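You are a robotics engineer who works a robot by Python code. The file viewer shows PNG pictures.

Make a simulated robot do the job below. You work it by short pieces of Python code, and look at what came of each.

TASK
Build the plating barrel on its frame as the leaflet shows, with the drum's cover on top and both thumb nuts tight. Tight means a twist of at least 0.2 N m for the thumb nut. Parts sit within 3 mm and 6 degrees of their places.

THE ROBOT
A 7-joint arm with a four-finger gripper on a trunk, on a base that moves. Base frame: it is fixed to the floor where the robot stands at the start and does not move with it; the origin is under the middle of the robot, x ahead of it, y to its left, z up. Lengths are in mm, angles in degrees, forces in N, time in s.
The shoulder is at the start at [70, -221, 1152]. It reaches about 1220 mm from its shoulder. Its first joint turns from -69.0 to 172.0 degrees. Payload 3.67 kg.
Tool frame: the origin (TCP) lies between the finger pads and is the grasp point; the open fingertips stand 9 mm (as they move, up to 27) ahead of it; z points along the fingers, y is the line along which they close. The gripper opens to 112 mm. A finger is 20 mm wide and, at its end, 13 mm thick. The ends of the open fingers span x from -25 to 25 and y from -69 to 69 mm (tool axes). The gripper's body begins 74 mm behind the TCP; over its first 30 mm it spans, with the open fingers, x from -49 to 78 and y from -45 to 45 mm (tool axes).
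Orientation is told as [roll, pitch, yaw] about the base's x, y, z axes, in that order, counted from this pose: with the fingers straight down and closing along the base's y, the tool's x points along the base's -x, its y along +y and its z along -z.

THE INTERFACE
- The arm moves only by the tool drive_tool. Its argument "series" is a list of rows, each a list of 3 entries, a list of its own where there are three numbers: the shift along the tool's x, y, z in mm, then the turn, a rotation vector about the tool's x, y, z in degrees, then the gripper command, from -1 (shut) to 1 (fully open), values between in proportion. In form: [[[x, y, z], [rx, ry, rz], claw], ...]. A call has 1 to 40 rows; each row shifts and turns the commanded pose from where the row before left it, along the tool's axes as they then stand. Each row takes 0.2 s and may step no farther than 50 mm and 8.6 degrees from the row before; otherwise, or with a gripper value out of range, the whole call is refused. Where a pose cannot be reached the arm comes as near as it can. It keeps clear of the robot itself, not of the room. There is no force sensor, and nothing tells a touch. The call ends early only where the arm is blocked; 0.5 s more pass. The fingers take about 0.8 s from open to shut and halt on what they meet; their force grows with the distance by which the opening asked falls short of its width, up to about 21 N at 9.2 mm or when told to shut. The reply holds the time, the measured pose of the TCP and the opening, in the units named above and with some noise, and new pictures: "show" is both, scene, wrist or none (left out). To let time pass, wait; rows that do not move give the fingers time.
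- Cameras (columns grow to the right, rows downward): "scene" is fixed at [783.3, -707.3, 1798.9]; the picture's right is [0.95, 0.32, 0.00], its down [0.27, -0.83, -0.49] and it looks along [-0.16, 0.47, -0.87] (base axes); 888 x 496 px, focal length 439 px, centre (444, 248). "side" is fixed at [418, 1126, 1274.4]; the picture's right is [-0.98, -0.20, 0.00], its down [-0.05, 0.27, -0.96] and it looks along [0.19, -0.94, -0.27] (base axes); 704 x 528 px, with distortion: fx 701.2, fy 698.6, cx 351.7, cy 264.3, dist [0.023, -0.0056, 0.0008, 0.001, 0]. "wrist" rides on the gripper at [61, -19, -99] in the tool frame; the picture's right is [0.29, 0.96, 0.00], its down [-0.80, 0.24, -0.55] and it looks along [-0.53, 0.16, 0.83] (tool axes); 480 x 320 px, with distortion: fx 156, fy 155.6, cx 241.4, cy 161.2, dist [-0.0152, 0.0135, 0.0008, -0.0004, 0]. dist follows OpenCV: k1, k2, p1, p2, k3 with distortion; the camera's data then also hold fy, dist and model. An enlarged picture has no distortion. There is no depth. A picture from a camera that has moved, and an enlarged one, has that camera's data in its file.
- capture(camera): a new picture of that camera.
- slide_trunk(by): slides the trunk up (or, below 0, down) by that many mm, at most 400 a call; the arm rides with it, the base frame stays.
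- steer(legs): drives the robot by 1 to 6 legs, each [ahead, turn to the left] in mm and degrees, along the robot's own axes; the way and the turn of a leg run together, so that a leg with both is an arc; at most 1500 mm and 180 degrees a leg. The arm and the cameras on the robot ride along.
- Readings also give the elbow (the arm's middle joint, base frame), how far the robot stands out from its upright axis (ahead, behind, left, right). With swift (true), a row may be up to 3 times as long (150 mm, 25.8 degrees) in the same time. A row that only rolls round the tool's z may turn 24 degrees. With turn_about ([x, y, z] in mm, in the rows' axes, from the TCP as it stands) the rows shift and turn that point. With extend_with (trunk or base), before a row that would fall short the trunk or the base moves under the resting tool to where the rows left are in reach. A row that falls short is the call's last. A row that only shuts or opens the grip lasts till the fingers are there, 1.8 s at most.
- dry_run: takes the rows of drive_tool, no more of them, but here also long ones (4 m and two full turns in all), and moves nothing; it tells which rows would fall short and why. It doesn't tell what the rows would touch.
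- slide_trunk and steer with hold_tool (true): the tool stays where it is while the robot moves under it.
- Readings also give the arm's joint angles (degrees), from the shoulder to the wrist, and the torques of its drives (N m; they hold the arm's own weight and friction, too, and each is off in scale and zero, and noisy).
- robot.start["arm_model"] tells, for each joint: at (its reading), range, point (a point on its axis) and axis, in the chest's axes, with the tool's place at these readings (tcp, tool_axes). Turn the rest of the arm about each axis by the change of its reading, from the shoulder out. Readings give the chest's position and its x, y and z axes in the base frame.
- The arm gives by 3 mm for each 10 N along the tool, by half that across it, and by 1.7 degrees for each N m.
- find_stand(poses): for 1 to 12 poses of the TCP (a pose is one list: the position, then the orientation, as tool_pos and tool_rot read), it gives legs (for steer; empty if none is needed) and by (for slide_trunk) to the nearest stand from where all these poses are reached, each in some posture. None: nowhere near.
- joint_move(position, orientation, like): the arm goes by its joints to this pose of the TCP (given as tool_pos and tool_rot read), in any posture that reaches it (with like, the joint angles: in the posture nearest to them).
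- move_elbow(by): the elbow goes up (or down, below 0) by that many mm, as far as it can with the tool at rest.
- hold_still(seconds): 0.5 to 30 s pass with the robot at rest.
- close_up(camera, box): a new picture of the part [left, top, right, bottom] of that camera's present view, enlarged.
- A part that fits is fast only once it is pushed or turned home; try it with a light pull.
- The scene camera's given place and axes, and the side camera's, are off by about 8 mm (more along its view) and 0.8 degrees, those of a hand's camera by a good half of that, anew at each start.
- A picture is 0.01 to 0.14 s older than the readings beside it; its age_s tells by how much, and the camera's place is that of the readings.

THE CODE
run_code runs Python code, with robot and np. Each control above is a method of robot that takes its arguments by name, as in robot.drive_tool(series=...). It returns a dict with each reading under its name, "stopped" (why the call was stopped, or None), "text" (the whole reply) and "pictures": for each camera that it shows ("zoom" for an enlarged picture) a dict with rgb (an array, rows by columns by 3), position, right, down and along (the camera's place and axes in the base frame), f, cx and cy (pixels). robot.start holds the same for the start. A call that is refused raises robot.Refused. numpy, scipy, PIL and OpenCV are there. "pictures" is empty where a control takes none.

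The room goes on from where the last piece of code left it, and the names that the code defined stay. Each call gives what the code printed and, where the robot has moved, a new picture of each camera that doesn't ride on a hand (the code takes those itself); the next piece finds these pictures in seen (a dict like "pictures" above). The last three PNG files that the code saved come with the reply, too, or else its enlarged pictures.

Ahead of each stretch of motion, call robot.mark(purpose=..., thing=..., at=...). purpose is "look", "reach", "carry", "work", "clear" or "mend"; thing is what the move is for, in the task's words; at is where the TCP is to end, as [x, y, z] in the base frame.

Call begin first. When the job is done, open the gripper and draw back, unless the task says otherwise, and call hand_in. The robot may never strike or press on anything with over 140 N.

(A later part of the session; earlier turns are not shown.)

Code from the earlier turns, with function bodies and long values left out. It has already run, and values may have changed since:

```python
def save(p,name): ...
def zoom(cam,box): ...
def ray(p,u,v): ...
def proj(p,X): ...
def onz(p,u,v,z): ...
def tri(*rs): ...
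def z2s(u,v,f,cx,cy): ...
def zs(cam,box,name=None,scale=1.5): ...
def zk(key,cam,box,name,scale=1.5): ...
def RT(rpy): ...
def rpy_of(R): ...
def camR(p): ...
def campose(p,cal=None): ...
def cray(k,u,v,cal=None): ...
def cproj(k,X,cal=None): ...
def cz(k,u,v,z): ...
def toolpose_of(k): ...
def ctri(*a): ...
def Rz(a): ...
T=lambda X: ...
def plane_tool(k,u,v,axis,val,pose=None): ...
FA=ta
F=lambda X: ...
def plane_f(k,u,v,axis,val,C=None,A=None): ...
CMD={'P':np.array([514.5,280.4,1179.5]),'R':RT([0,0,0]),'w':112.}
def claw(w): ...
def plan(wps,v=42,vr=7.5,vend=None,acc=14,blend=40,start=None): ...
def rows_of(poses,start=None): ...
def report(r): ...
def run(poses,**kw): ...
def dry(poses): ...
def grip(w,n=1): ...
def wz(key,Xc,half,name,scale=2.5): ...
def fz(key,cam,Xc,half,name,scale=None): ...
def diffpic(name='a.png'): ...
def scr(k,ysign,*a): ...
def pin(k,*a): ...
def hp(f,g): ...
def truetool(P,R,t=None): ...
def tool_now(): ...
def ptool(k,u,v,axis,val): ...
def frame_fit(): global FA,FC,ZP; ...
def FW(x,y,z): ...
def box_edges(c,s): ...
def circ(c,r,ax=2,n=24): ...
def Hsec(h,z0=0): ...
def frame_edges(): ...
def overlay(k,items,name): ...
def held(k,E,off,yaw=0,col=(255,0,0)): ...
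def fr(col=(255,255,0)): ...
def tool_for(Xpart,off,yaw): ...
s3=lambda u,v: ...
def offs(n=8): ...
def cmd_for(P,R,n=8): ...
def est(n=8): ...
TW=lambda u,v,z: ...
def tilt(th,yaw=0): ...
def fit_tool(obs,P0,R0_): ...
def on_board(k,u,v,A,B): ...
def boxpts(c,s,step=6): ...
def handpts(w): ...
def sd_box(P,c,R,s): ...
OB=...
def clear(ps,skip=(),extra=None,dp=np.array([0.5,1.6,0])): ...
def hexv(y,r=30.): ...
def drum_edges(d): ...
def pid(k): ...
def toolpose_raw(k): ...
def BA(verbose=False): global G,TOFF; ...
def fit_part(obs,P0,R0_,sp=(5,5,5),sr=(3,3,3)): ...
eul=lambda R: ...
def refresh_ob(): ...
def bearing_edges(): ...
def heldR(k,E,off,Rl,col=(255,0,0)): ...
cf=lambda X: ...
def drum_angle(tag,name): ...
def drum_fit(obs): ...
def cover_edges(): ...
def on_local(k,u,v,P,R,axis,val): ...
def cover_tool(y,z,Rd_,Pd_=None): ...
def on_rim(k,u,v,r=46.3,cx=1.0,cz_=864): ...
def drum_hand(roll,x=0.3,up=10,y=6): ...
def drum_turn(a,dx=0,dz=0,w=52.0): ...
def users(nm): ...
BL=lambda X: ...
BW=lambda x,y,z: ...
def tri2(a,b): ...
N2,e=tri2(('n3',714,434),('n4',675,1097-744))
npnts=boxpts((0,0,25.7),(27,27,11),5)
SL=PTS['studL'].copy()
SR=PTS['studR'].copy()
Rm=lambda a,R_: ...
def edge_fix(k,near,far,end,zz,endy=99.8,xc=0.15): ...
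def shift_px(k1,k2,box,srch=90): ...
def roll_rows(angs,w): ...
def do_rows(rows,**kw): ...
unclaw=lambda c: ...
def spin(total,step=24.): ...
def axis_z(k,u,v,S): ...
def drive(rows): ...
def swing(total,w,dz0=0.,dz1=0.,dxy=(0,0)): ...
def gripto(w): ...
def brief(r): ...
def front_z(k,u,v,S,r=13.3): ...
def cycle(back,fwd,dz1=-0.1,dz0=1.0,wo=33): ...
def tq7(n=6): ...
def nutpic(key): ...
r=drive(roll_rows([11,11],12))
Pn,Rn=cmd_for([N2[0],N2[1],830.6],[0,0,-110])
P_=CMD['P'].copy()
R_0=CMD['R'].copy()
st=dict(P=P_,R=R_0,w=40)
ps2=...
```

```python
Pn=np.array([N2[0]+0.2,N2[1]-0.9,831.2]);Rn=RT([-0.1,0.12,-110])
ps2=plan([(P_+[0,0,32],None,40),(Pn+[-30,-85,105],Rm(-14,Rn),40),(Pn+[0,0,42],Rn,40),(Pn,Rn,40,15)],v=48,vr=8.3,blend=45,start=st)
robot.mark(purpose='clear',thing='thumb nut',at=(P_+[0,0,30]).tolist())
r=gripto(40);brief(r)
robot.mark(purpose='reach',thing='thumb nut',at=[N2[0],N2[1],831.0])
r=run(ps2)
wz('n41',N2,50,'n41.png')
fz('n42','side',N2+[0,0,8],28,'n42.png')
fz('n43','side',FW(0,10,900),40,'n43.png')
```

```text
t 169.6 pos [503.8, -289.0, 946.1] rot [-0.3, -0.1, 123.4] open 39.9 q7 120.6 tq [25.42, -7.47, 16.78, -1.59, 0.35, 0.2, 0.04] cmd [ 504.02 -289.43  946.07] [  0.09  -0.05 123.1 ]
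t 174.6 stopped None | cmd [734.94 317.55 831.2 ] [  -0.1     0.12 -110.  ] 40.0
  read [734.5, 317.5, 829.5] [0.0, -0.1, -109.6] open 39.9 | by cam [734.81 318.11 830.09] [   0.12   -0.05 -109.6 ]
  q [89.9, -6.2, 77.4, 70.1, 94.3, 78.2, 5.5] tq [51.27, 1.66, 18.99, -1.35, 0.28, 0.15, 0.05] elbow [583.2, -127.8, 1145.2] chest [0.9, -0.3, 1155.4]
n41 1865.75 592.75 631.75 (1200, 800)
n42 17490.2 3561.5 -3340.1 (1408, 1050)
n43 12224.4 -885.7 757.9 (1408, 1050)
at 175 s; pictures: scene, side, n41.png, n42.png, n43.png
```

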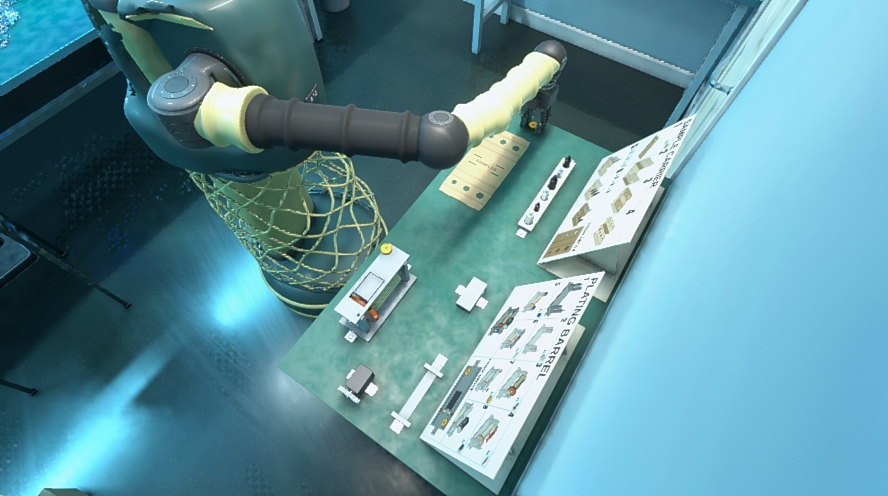

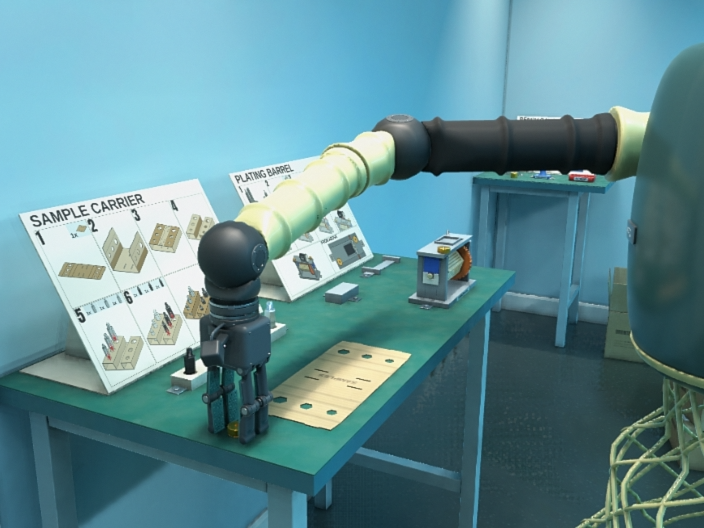

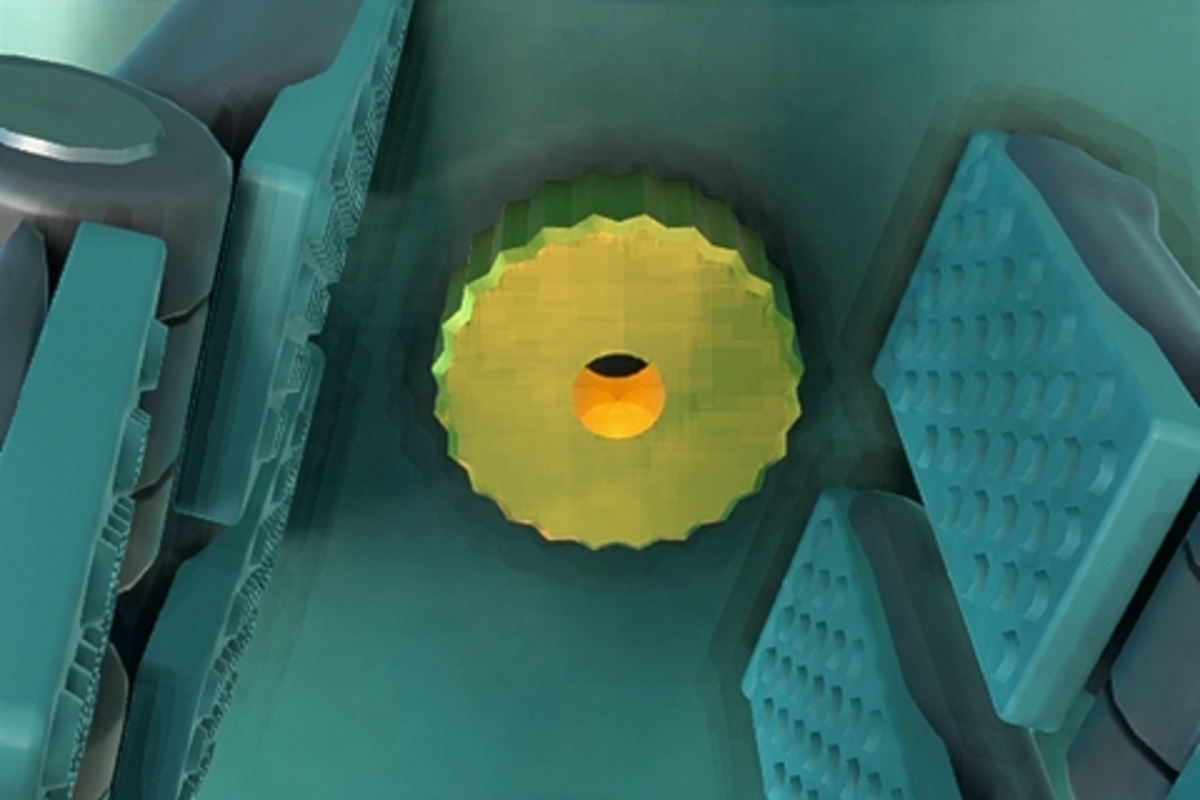

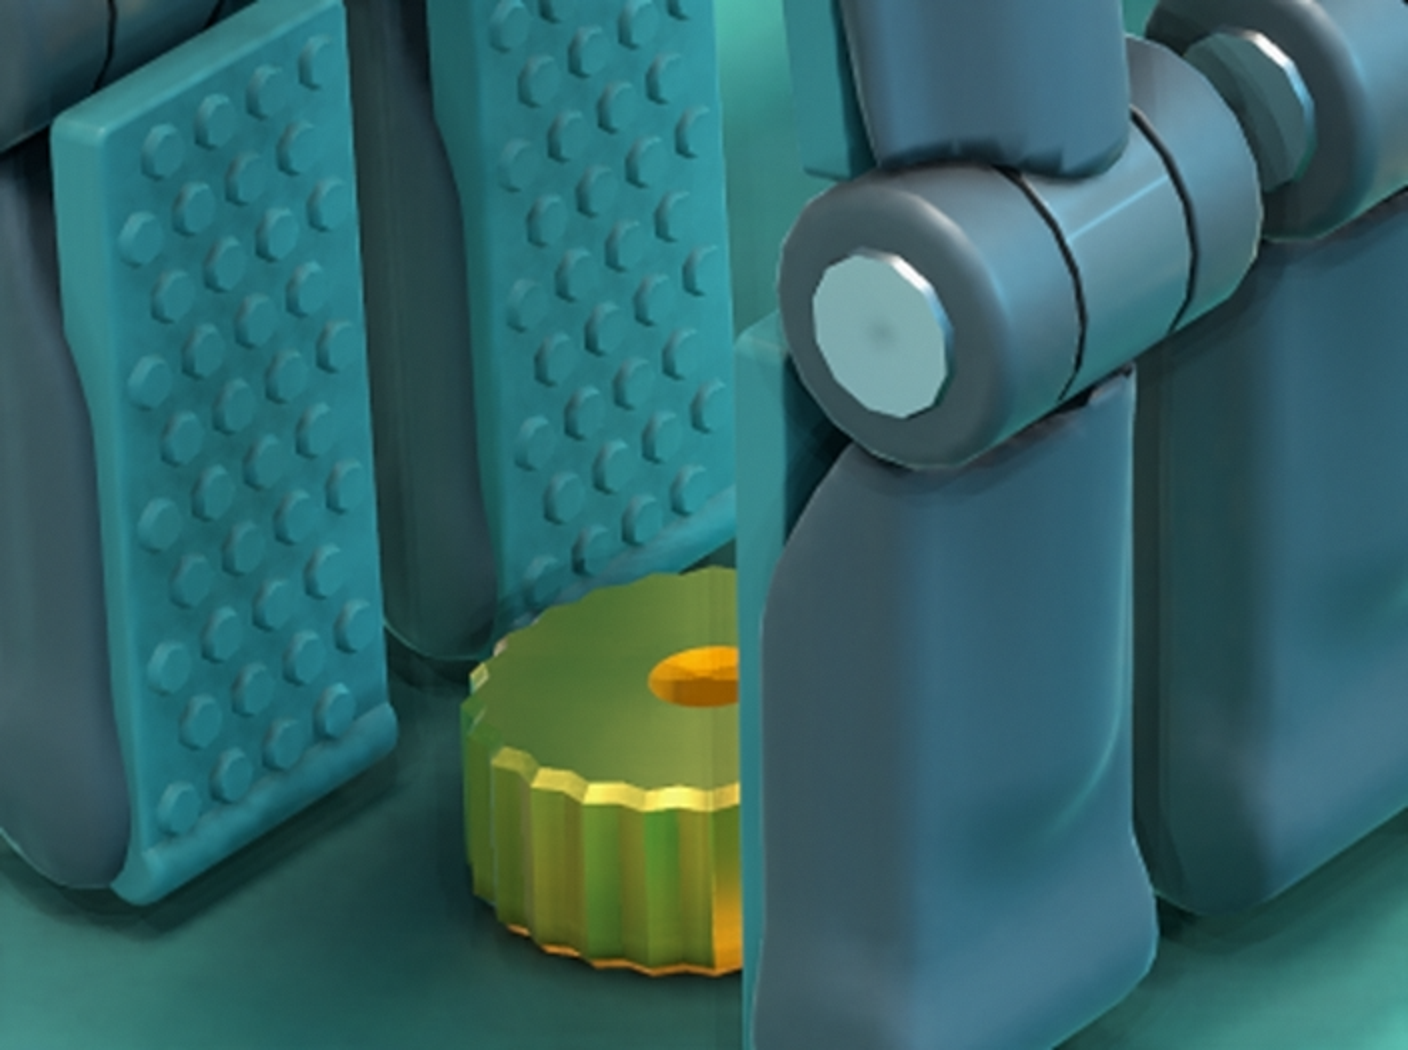

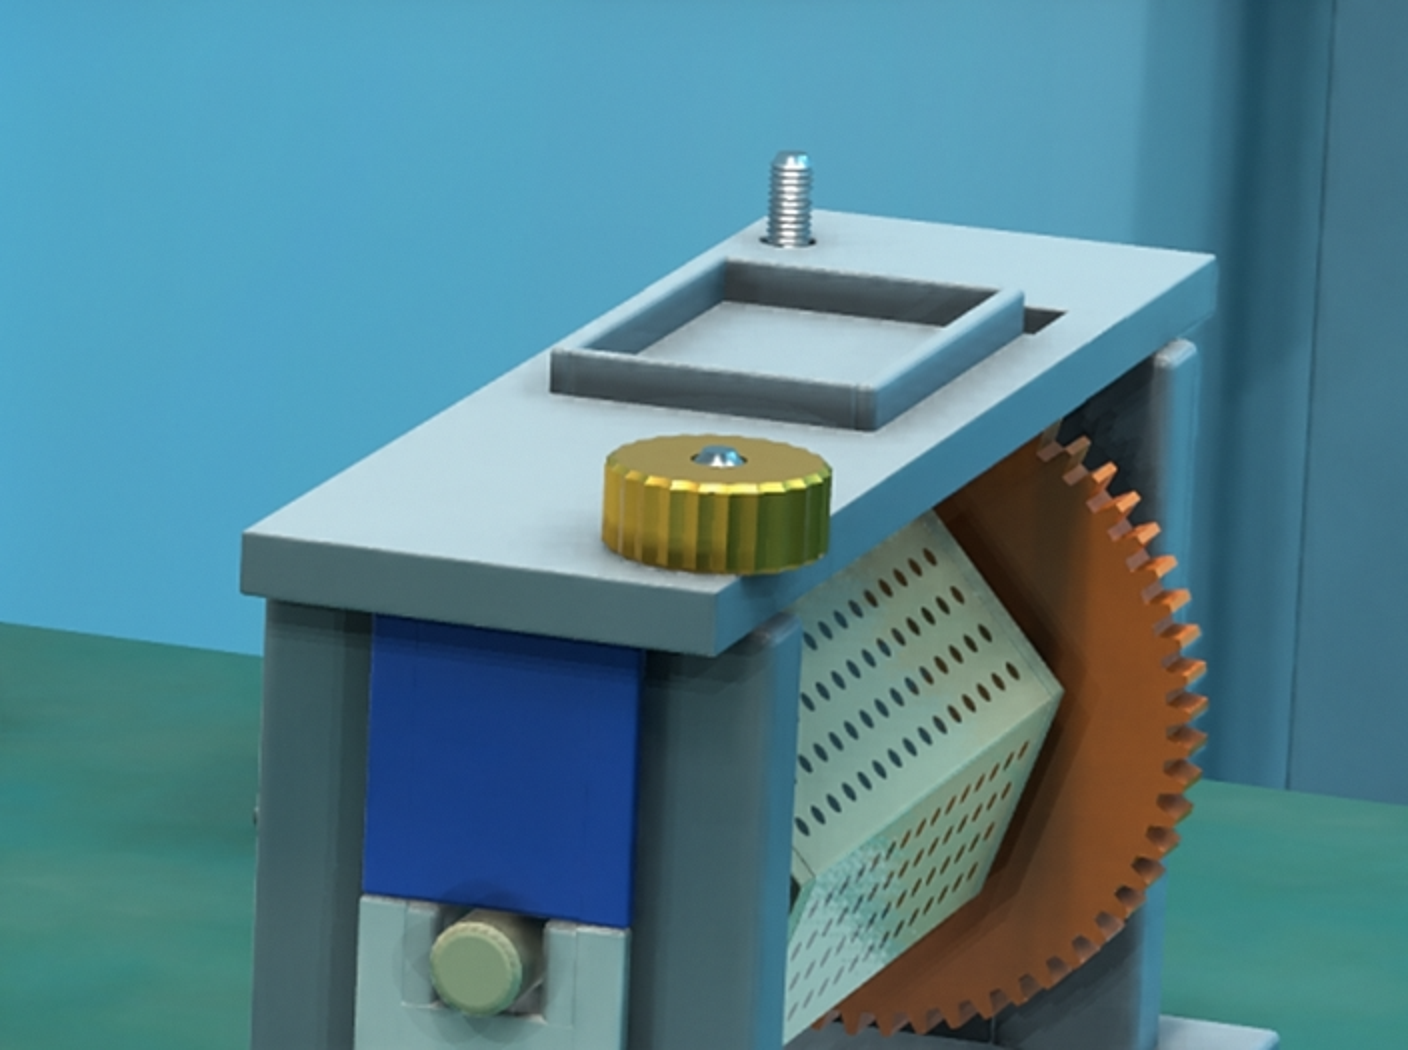

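```python
print(ptool('n41',619,396,2,19.6))
r=run(grip(12))
nutpic('n44')
fz('s1','scene',FW(0,-45,916),38,'s1.png')
fz('s2','scene',np.array([548,-575,840]),30,'s2.png')
```

```text
[ 1.18  0.92 19.6 ]
t 175.2 stopped None | cmd [734.94 317.55 831.2 ] [  -0.1     0.12 -110.  ] 12
  read [734.8, 317.5, 829.3] [0.0, 0.0, -109.7] open 23.0 | by cam [735.13 318.15 829.87] [   0.09   -0.04 -109.63]
  q [89.9, -6.2, 77.4, 70.0, 94.3, 78.2, 5.4] tq [51.37, 1.66, 18.32, -0.97, 0.3, 0.19, 0.01] elbow [581.8, -125.8, 1152.6] chest [1.0, -0.2, 1155.4]
n44 2819.75 534.75 786.0 (1200, 800)
s1 7690.049999999999 2138.5 -468.95000000000005 (1332, 744)
s2 9601.349999999999 2526.25 -2538.05 (1332, 744)
at 175 s; pictures: scene, side, n44.png, s1.png, s2.png
```

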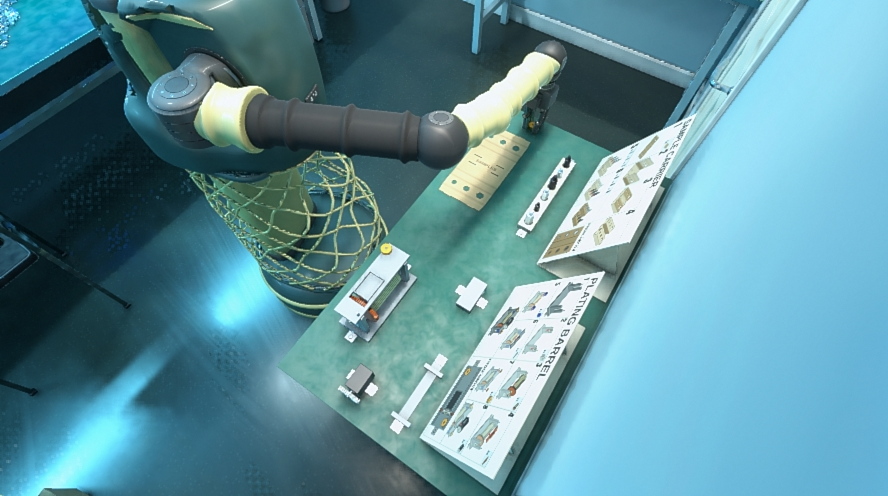

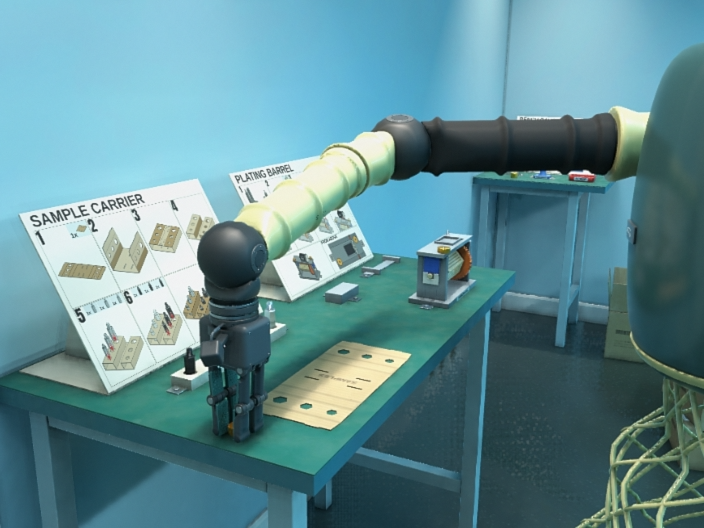

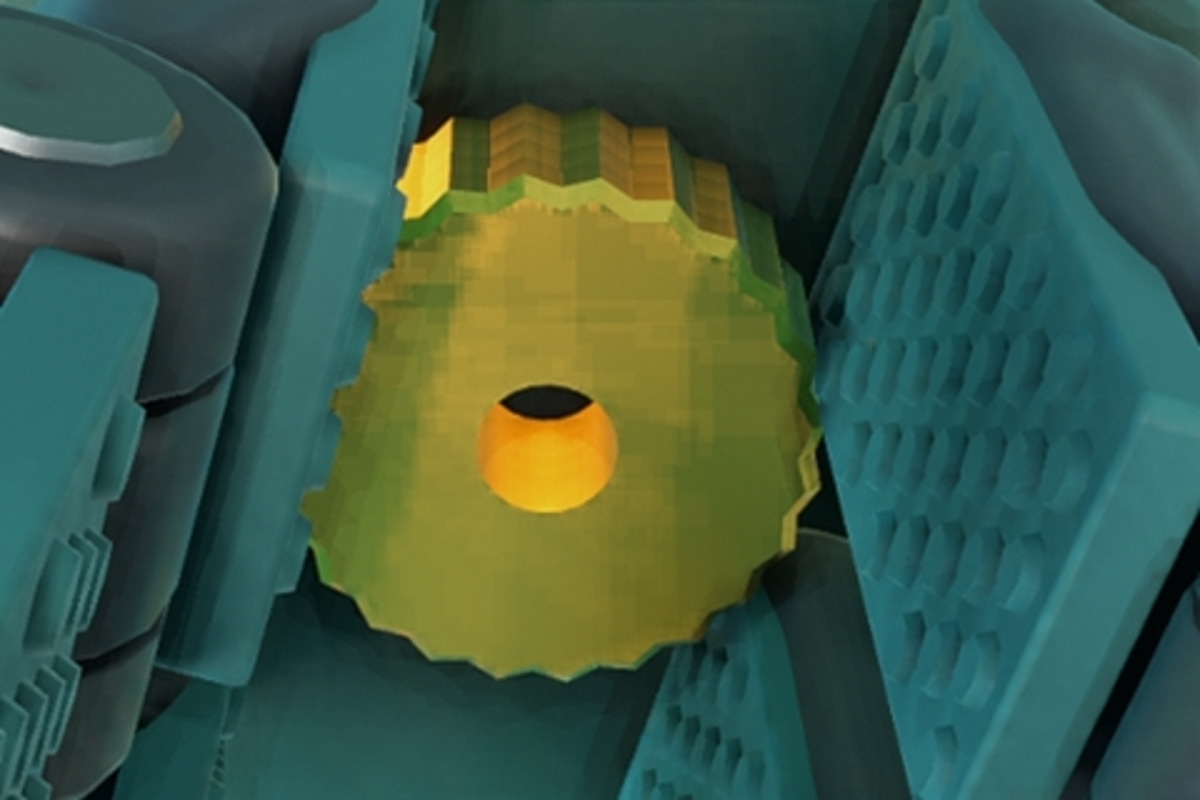

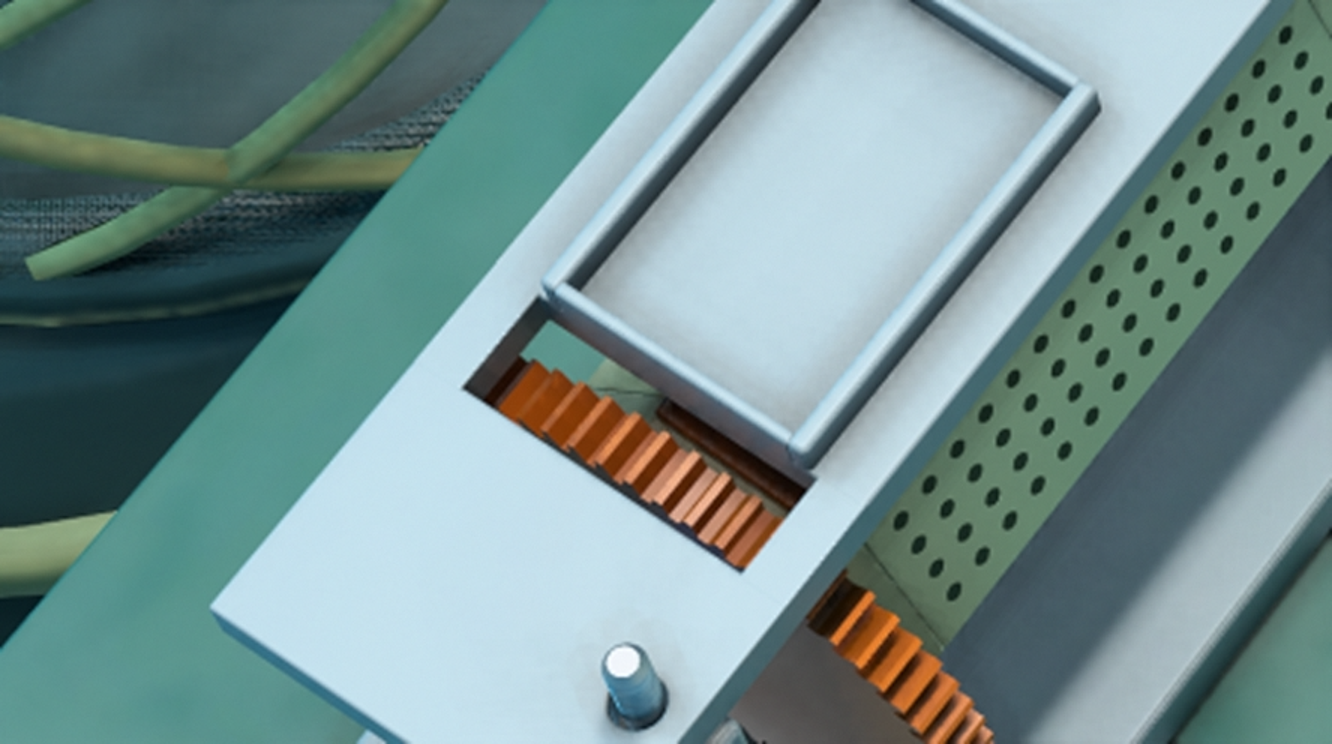

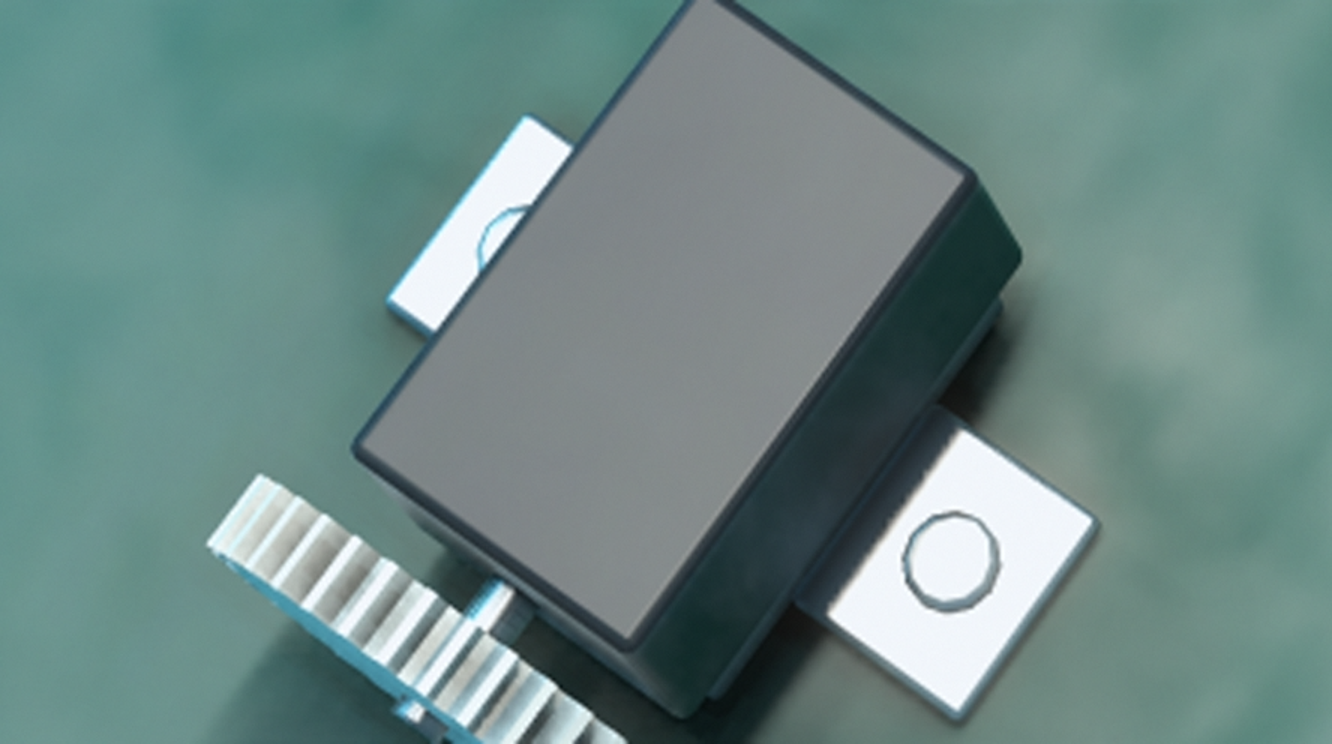

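```python
print('nut',ptool('n44',548,449,2,19.6))
BF={}
for n,u,v,z_ in [('corner nr',211,608,916),('slot nr',463,388,916),('slot fr',741,573,916),('slot fl',817,478,916),('far1',1268,1,916),('far2',666,743,916),('near1',716,1,916),('end',381,731,916),('stud',623,662,928),('hole',637,701,916),('rim nr',541,288,921),('rim fr',797,455,921),('rim fl',1092,88,921),('rim fr low',811,469,916),('rim fl low',1101,106,916)]:
    BF[n]=F(cz('s1',u,v,z_));print(n,BF[n])
print(tri2(('s1',623,662),('n43',792,153)),F(tri2(('s1',623,662),('n43',792,153))[0]))
Pc=np.array([SR[0]+0.2,SR[1]-1.0,961.3]);Rc=RT([-0.1,-0.05,27])
P_=CMD['P'].copy();R_0=CMD['R'].copy()
ps=plan([(P_+[0,0,40],None,None),(P_+[-28,-95,118],Rm(17,R_0),None),(Pc+[12,40,30],Rm(-9,Rc),None),(Pc+[0,0,22],Rm(-2,Rc),None),(Pc,Rc,None,12)],v=48,vr=8.3,blend=45)
clear(ps,extra=(npnts,23),dp=np.array([0,1.0,-1.0]));dry(ps)
for p in ps: print(p[0],rpy_of(p[1]),round(p[2],1))
```

```text
nut [-0.16  0.01 19.6 ]
corner nr [ -29.22 -100.47  916.  ]
slot nr [-22.   -60.29 916.  ]
slot fr [ 22.79 -60.35 916.  ]
slot fl [ 22.79 -45.12 916.  ]
far1 [ 30.29  39.35 916.  ]
far2 [ 29.05 -82.95 916.  ]
near1 [-29.31  -0.28 916.  ]
end [  -1.22 -101.2   916.  ]
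stud [ 22.52 -80.03 928.  ]
hole [ 22.62 -80.67 916.  ]
rim nr [-20.39 -45.38 921.  ]
rim fr [ 20.67 -45.26 921.  ]
rim fl [ 20.72  15.32 921.  ]
rim fr low [ 21.41 -44.59 916.  ]
rim fl low [ 21.34  15.45 916.  ]
(array([ 506.9 , -456.05,  928.02]), np.float64(0.018132525257011266)) [ 22.51 -80.03 928.02]
clear {'table': (13.5, 0), 'postsR': (21.3, 22), 'studR': (1.4, 22), 'gearF': (19.0, 22), 'bridgeF': (13.4, 22), 'rimF': (14.4, 22)}
23 rows; every row is in reach
[734.94 317.55 844.7 ] [  -0.1     0.12 -110.  ] 12.0
[733.9  314.04 869.74] [  -0.1     0.12 -109.37] 12.0
[725.95 287.05 896.24] [  -0.1     0.12 -104.54] 12.0
[715.53 251.71 925.1 ] [ -0.1    0.12 -98.22] 12.0
[704.22 213.27 945.5 ] [ -0.1    0.12 -91.42] 12.0
[691.5  169.97 952.66] [ -0.09   0.11 -83.87] 12.0
[678.33 125.12 955.61] [ -0.08   0.1  -76.09] 12.0
[665.16  80.27 958.57] [ -0.07   0.09 -68.31] 12.0
[652.    35.42 961.52] [ -0.06   0.08 -60.52] 12.0
[638.83  -9.43 964.47] [ -0.06   0.06 -52.74] 12.0
[625.66 -54.28 967.42] [ -0.06   0.05 -44.95] 12.0
[612.49 -99.13 970.38] [ -0.06   0.03 -37.17] 12.0
[ 599.33 -143.98  973.33] [ -0.06   0.02 -29.39] 12.0
[ 586.16 -188.83  976.28] [ -0.06   0.01 -21.6 ] 12.0
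[ 572.99 -233.68  979.23] [ -0.06  -0.01 -13.82] 12.0
[ 559.82 -278.53  982.18] [-0.07 -0.02 -6.03] 12.0
[ 546.66 -323.38  985.14] [-0.08 -0.03  1.75] 12.0
[ 533.49 -368.23  988.09] [-0.09 -0.04  9.53] 12.0
[ 521.09 -410.41  990.37] [-0.1  -0.05 16.86] 12.0
[ 512.18 -440.3   986.64] [-0.1  -0.05 22.07] 12.0
[ 507.8  -454.92  980.98] [-0.1  -0.05 24.88] 12.0
[ 507.17 -457.02  971.08] [-0.1  -0.05 26.11] 12.0
[ 507.17 -457.02  961.3 ] [-0.1  -0.05 27.  ] 12.0
at 175 s; pictures: scene, side
```

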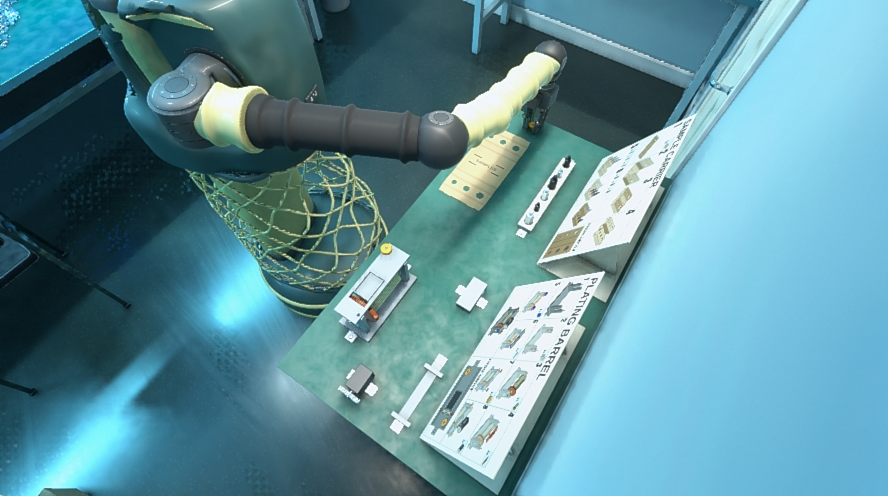

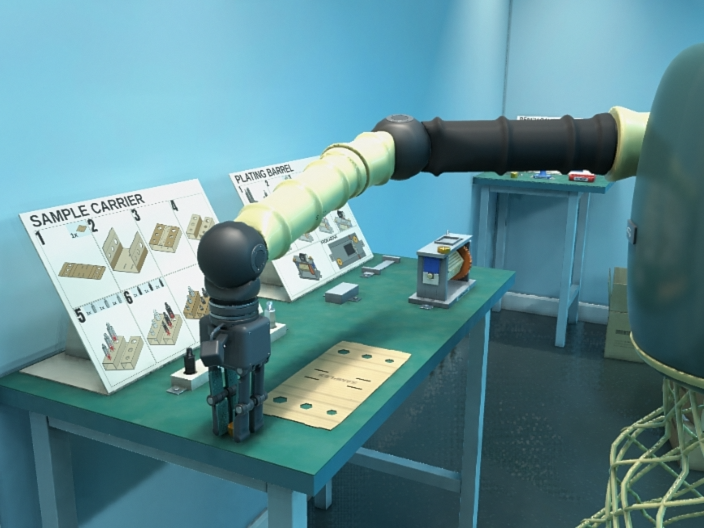

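```python
robot.mark(purpose='carry',thing='thumb nut',at=[SR[0],SR[1],951.0])
r=run(ps)
wz('n45',SR,75,'n45.png')
fz('n46','side',SR+[0,0,0],18,'n46.png')
fz('n47','scene',SR+[0,0,0],22,'n47.png')
print(F(tool_now()[0]),F(SR))
```

```text
t 180.2 stopped None | cmd [ 507.17 -457.02  961.3 ] [-0.1  -0.05 27.  ] 12.0
  read [507.0, -457.3, 958.6] [-0.1, -0.2, 27.2] open 23.0 | by cam [ 506.06 -454.4   960.1 ] [ 0.03 -0.08 27.09]
  q [102.1, 88.6, 81.1, 129.2, 92.1, 92.2, -166.5] tq [18.32, -5.54, 18.48, -0.04, 0.2, 0.26, 0.11] elbow [118.1, -740.8, 1161.1] chest [0.2, -1.7, 1155.3]
n45 1238.75 611.0 611.0 (1200, 800)
n46 22182.8 -2308.9 1629.7 (1408, 1050)
n47 10530.45 2754.25 -1163.75 (1332, 744)
[ 21.76 -79.14 960.08] [ 22.57 -79.98 927.75]
at 180 s; pictures: scene, side, n45.png, n46.png, n47.png
```

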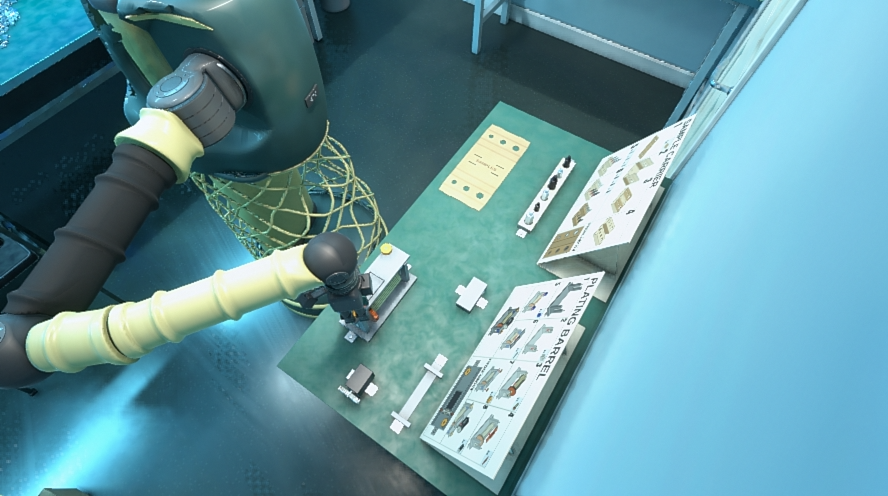

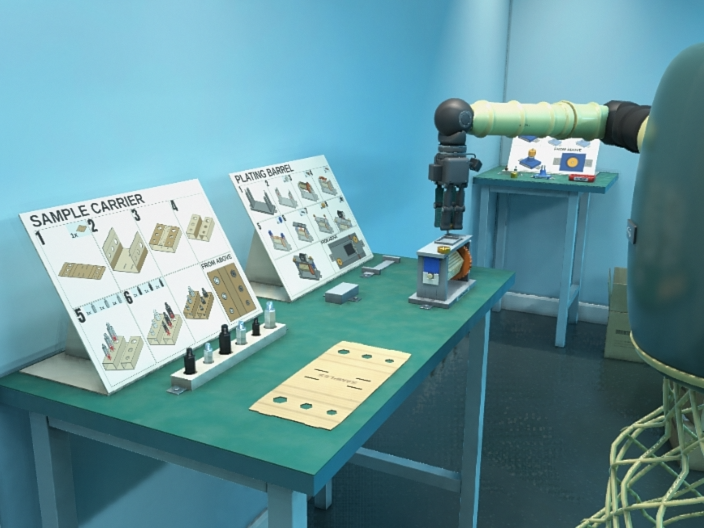

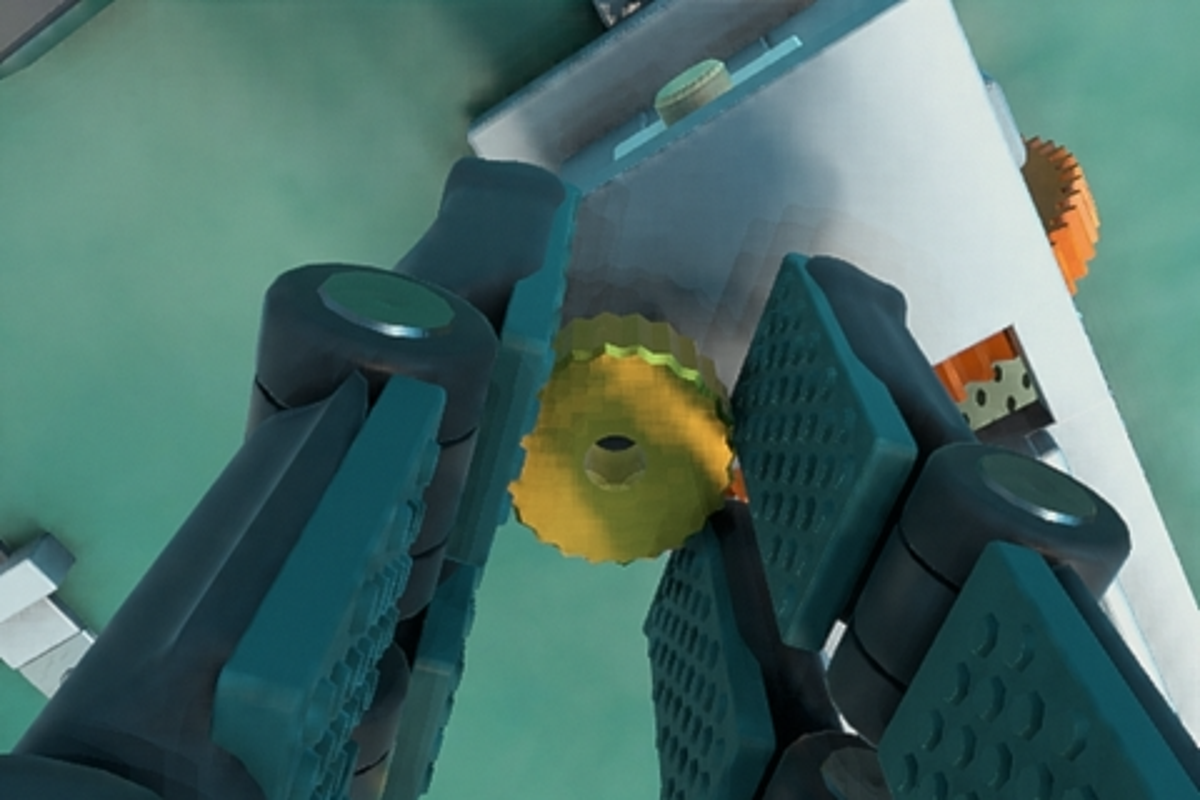

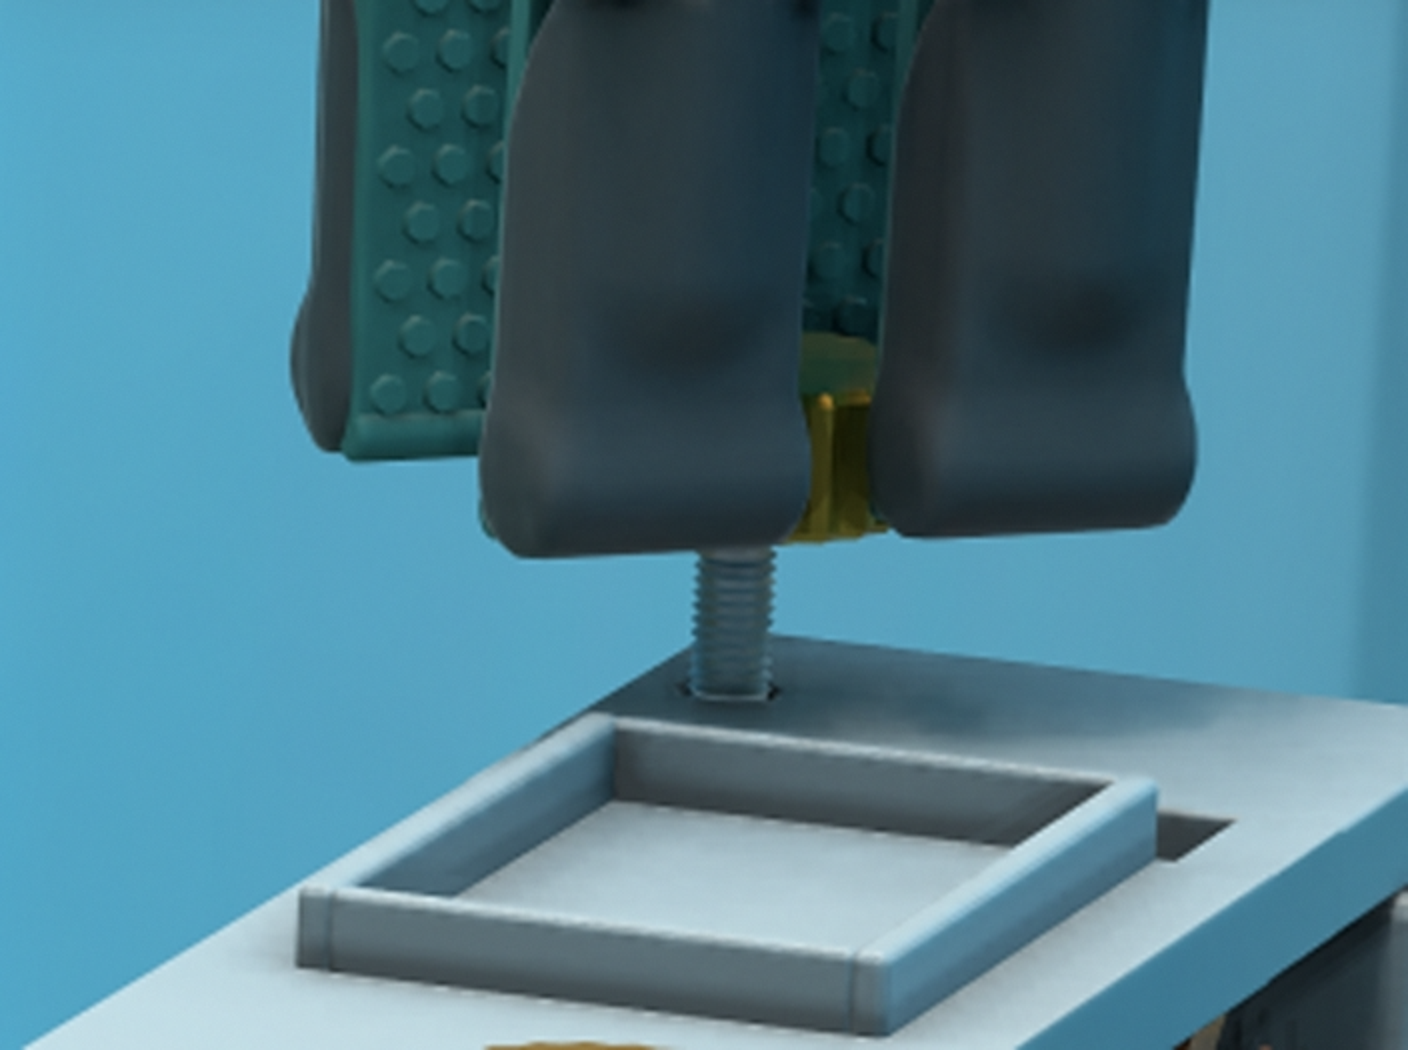

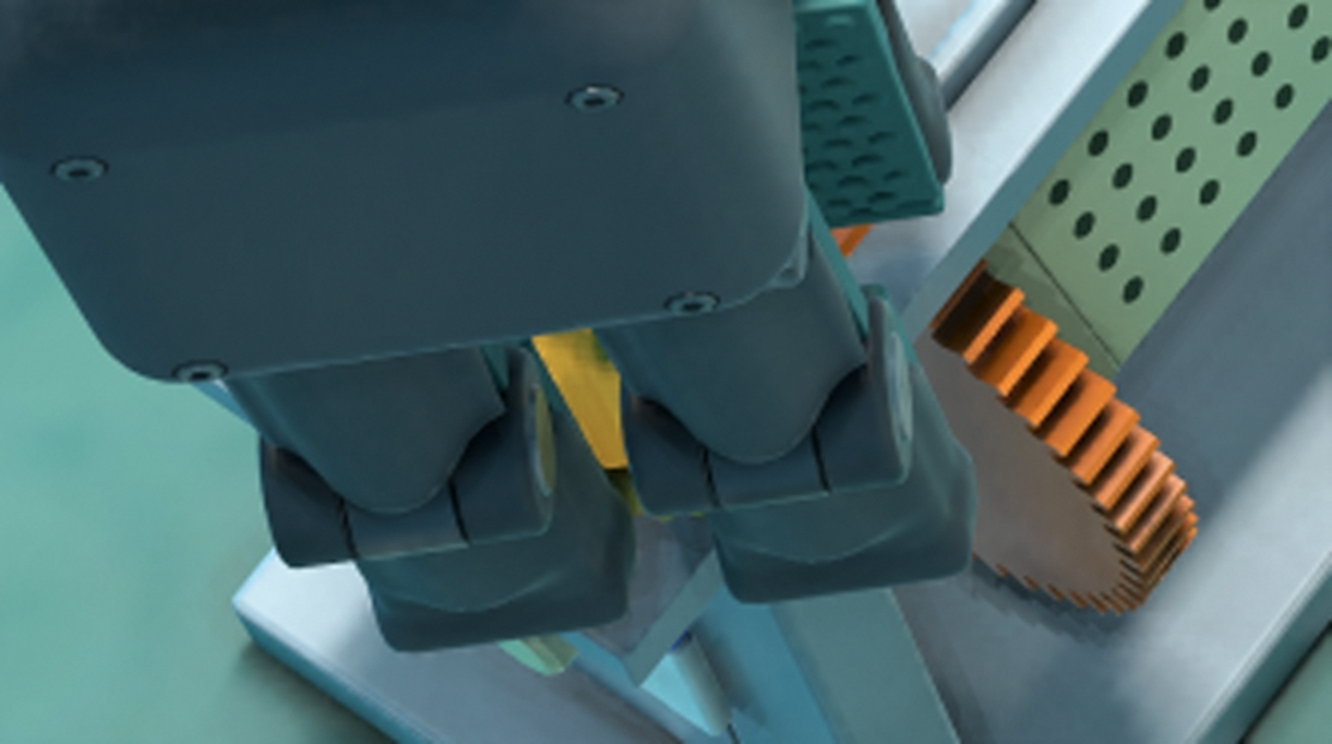

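```python
for zz in(43.8,44.8):
    Pt,Rt=truetool(*toolpose_of('n45'));Rl=Rz(-FA)@Rt
    print(zz,[(n,(Rl@ptool('n45',u,v,2,zz))[:2].round(2).tolist()) for n,u,v in [('slot nr',1013,325),('slot nl',1056,421),('end',590,194),('end',750,98),('end',905,1),('near',950,1),('near',1075,300),('near',1199,620)]])
def lat(k,u,v,X):
    o,d=cray(k,u,v);return np.cross(np.r_[d[:2],0]/np.linalg.norm(d[:2]),np.r_[X[:2]-o[:2],0])[2]
Rt=RT([0,0,27.1]);SRt=np.array([506.9,-456.05,928.])
cL=SRt+Rt@np.array([-25,-24.5,0]);cR=SRt+Rt@np.array([25,24.5,0])
print('fingers',lat('n46',291,360,cL),lat('n46',1196,455,cR),'stud',lat('n46',734,620,SRt))
print('nut bottom',front_z('n46',820,542,SRt,11),'tips',[cz('n46',u,v,931)[2] for u,v in [(530,557)]],plane_f('n46',530,557,1,-80+30))
```

```text
43.8 [('slot nr', [-44.94, 19.57]), ('slot nl', [-45.0, 34.54]), ('end', [-8.79, -20.6]), ('end', [-29.47, -20.32]), ('end', [-48.15, -20.42]), ('near', [-52.26, -17.94]), ('near', [-52.51, 20.46]), ('near', [-51.7, 74.38])]
44.8 [('slot nr', [-45.03, 20.06]), ('slot nl', [-45.1, 35.13]), ('end', [-8.64, -20.38]), ('end', [-29.47, -20.1]), ('end', [-48.26, -20.2]), ('near', [-52.4, -17.7]), ('near', [-52.66, 20.96]), ('near', [-51.84, 75.24])]
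fingers -0.06159193646230676 -0.3005368687282086 stud 0.20957992949988125
nut bottom 929.954865836664 tips [np.float64(931.0)] [ 27.9  -50.   931.46]
at 180 s; pictures: none, as the robot has not moved
```

```python
l=CMD['R'].T@(Rz(FA)@np.array([-0.5,0.2,0]));c=claw(12)
r=drive([[[float(l[0]),float(l[1]),0.8],[0,0,0],c],[[0,0,1.6],[0,0,3],c],[[0,0,2.2],[0,0,7],c],[[0,0,2.2],[0,0,8],c]]);report(r)
fz('n48','side',SR+[0,0,0],18,'n48.png');nutpic('n49')
```

```text
t 181.3 stopped None | cmd [ 506.75 -456.7   954.5 ] [-0.08 -0.08  9.  ] 12.0
  read [507.0, -457.2, 952.0] [0.0, -0.1, 9.0] open 23.0 | by cam [ 507.67 -454.56  953.91] [ 0.13 -0.16  9.07]
  q [102.3, 88.7, 80.0, 129.3, 91.6, 91.4, -148.4] tq [19.35, -5.59, 18.58, 0.04, 0.32, 0.34, 0.0] elbow [118.0, -739.2, 1159.5] chest [0.3, -1.7, 1155.3]
n48 22182.8 -2308.9 1629.7 (1408, 1050)
n49 2819.75 534.75 786.0 (1200, 800)
at 181 s; pictures: scene, side, n48.png, n49.png
```

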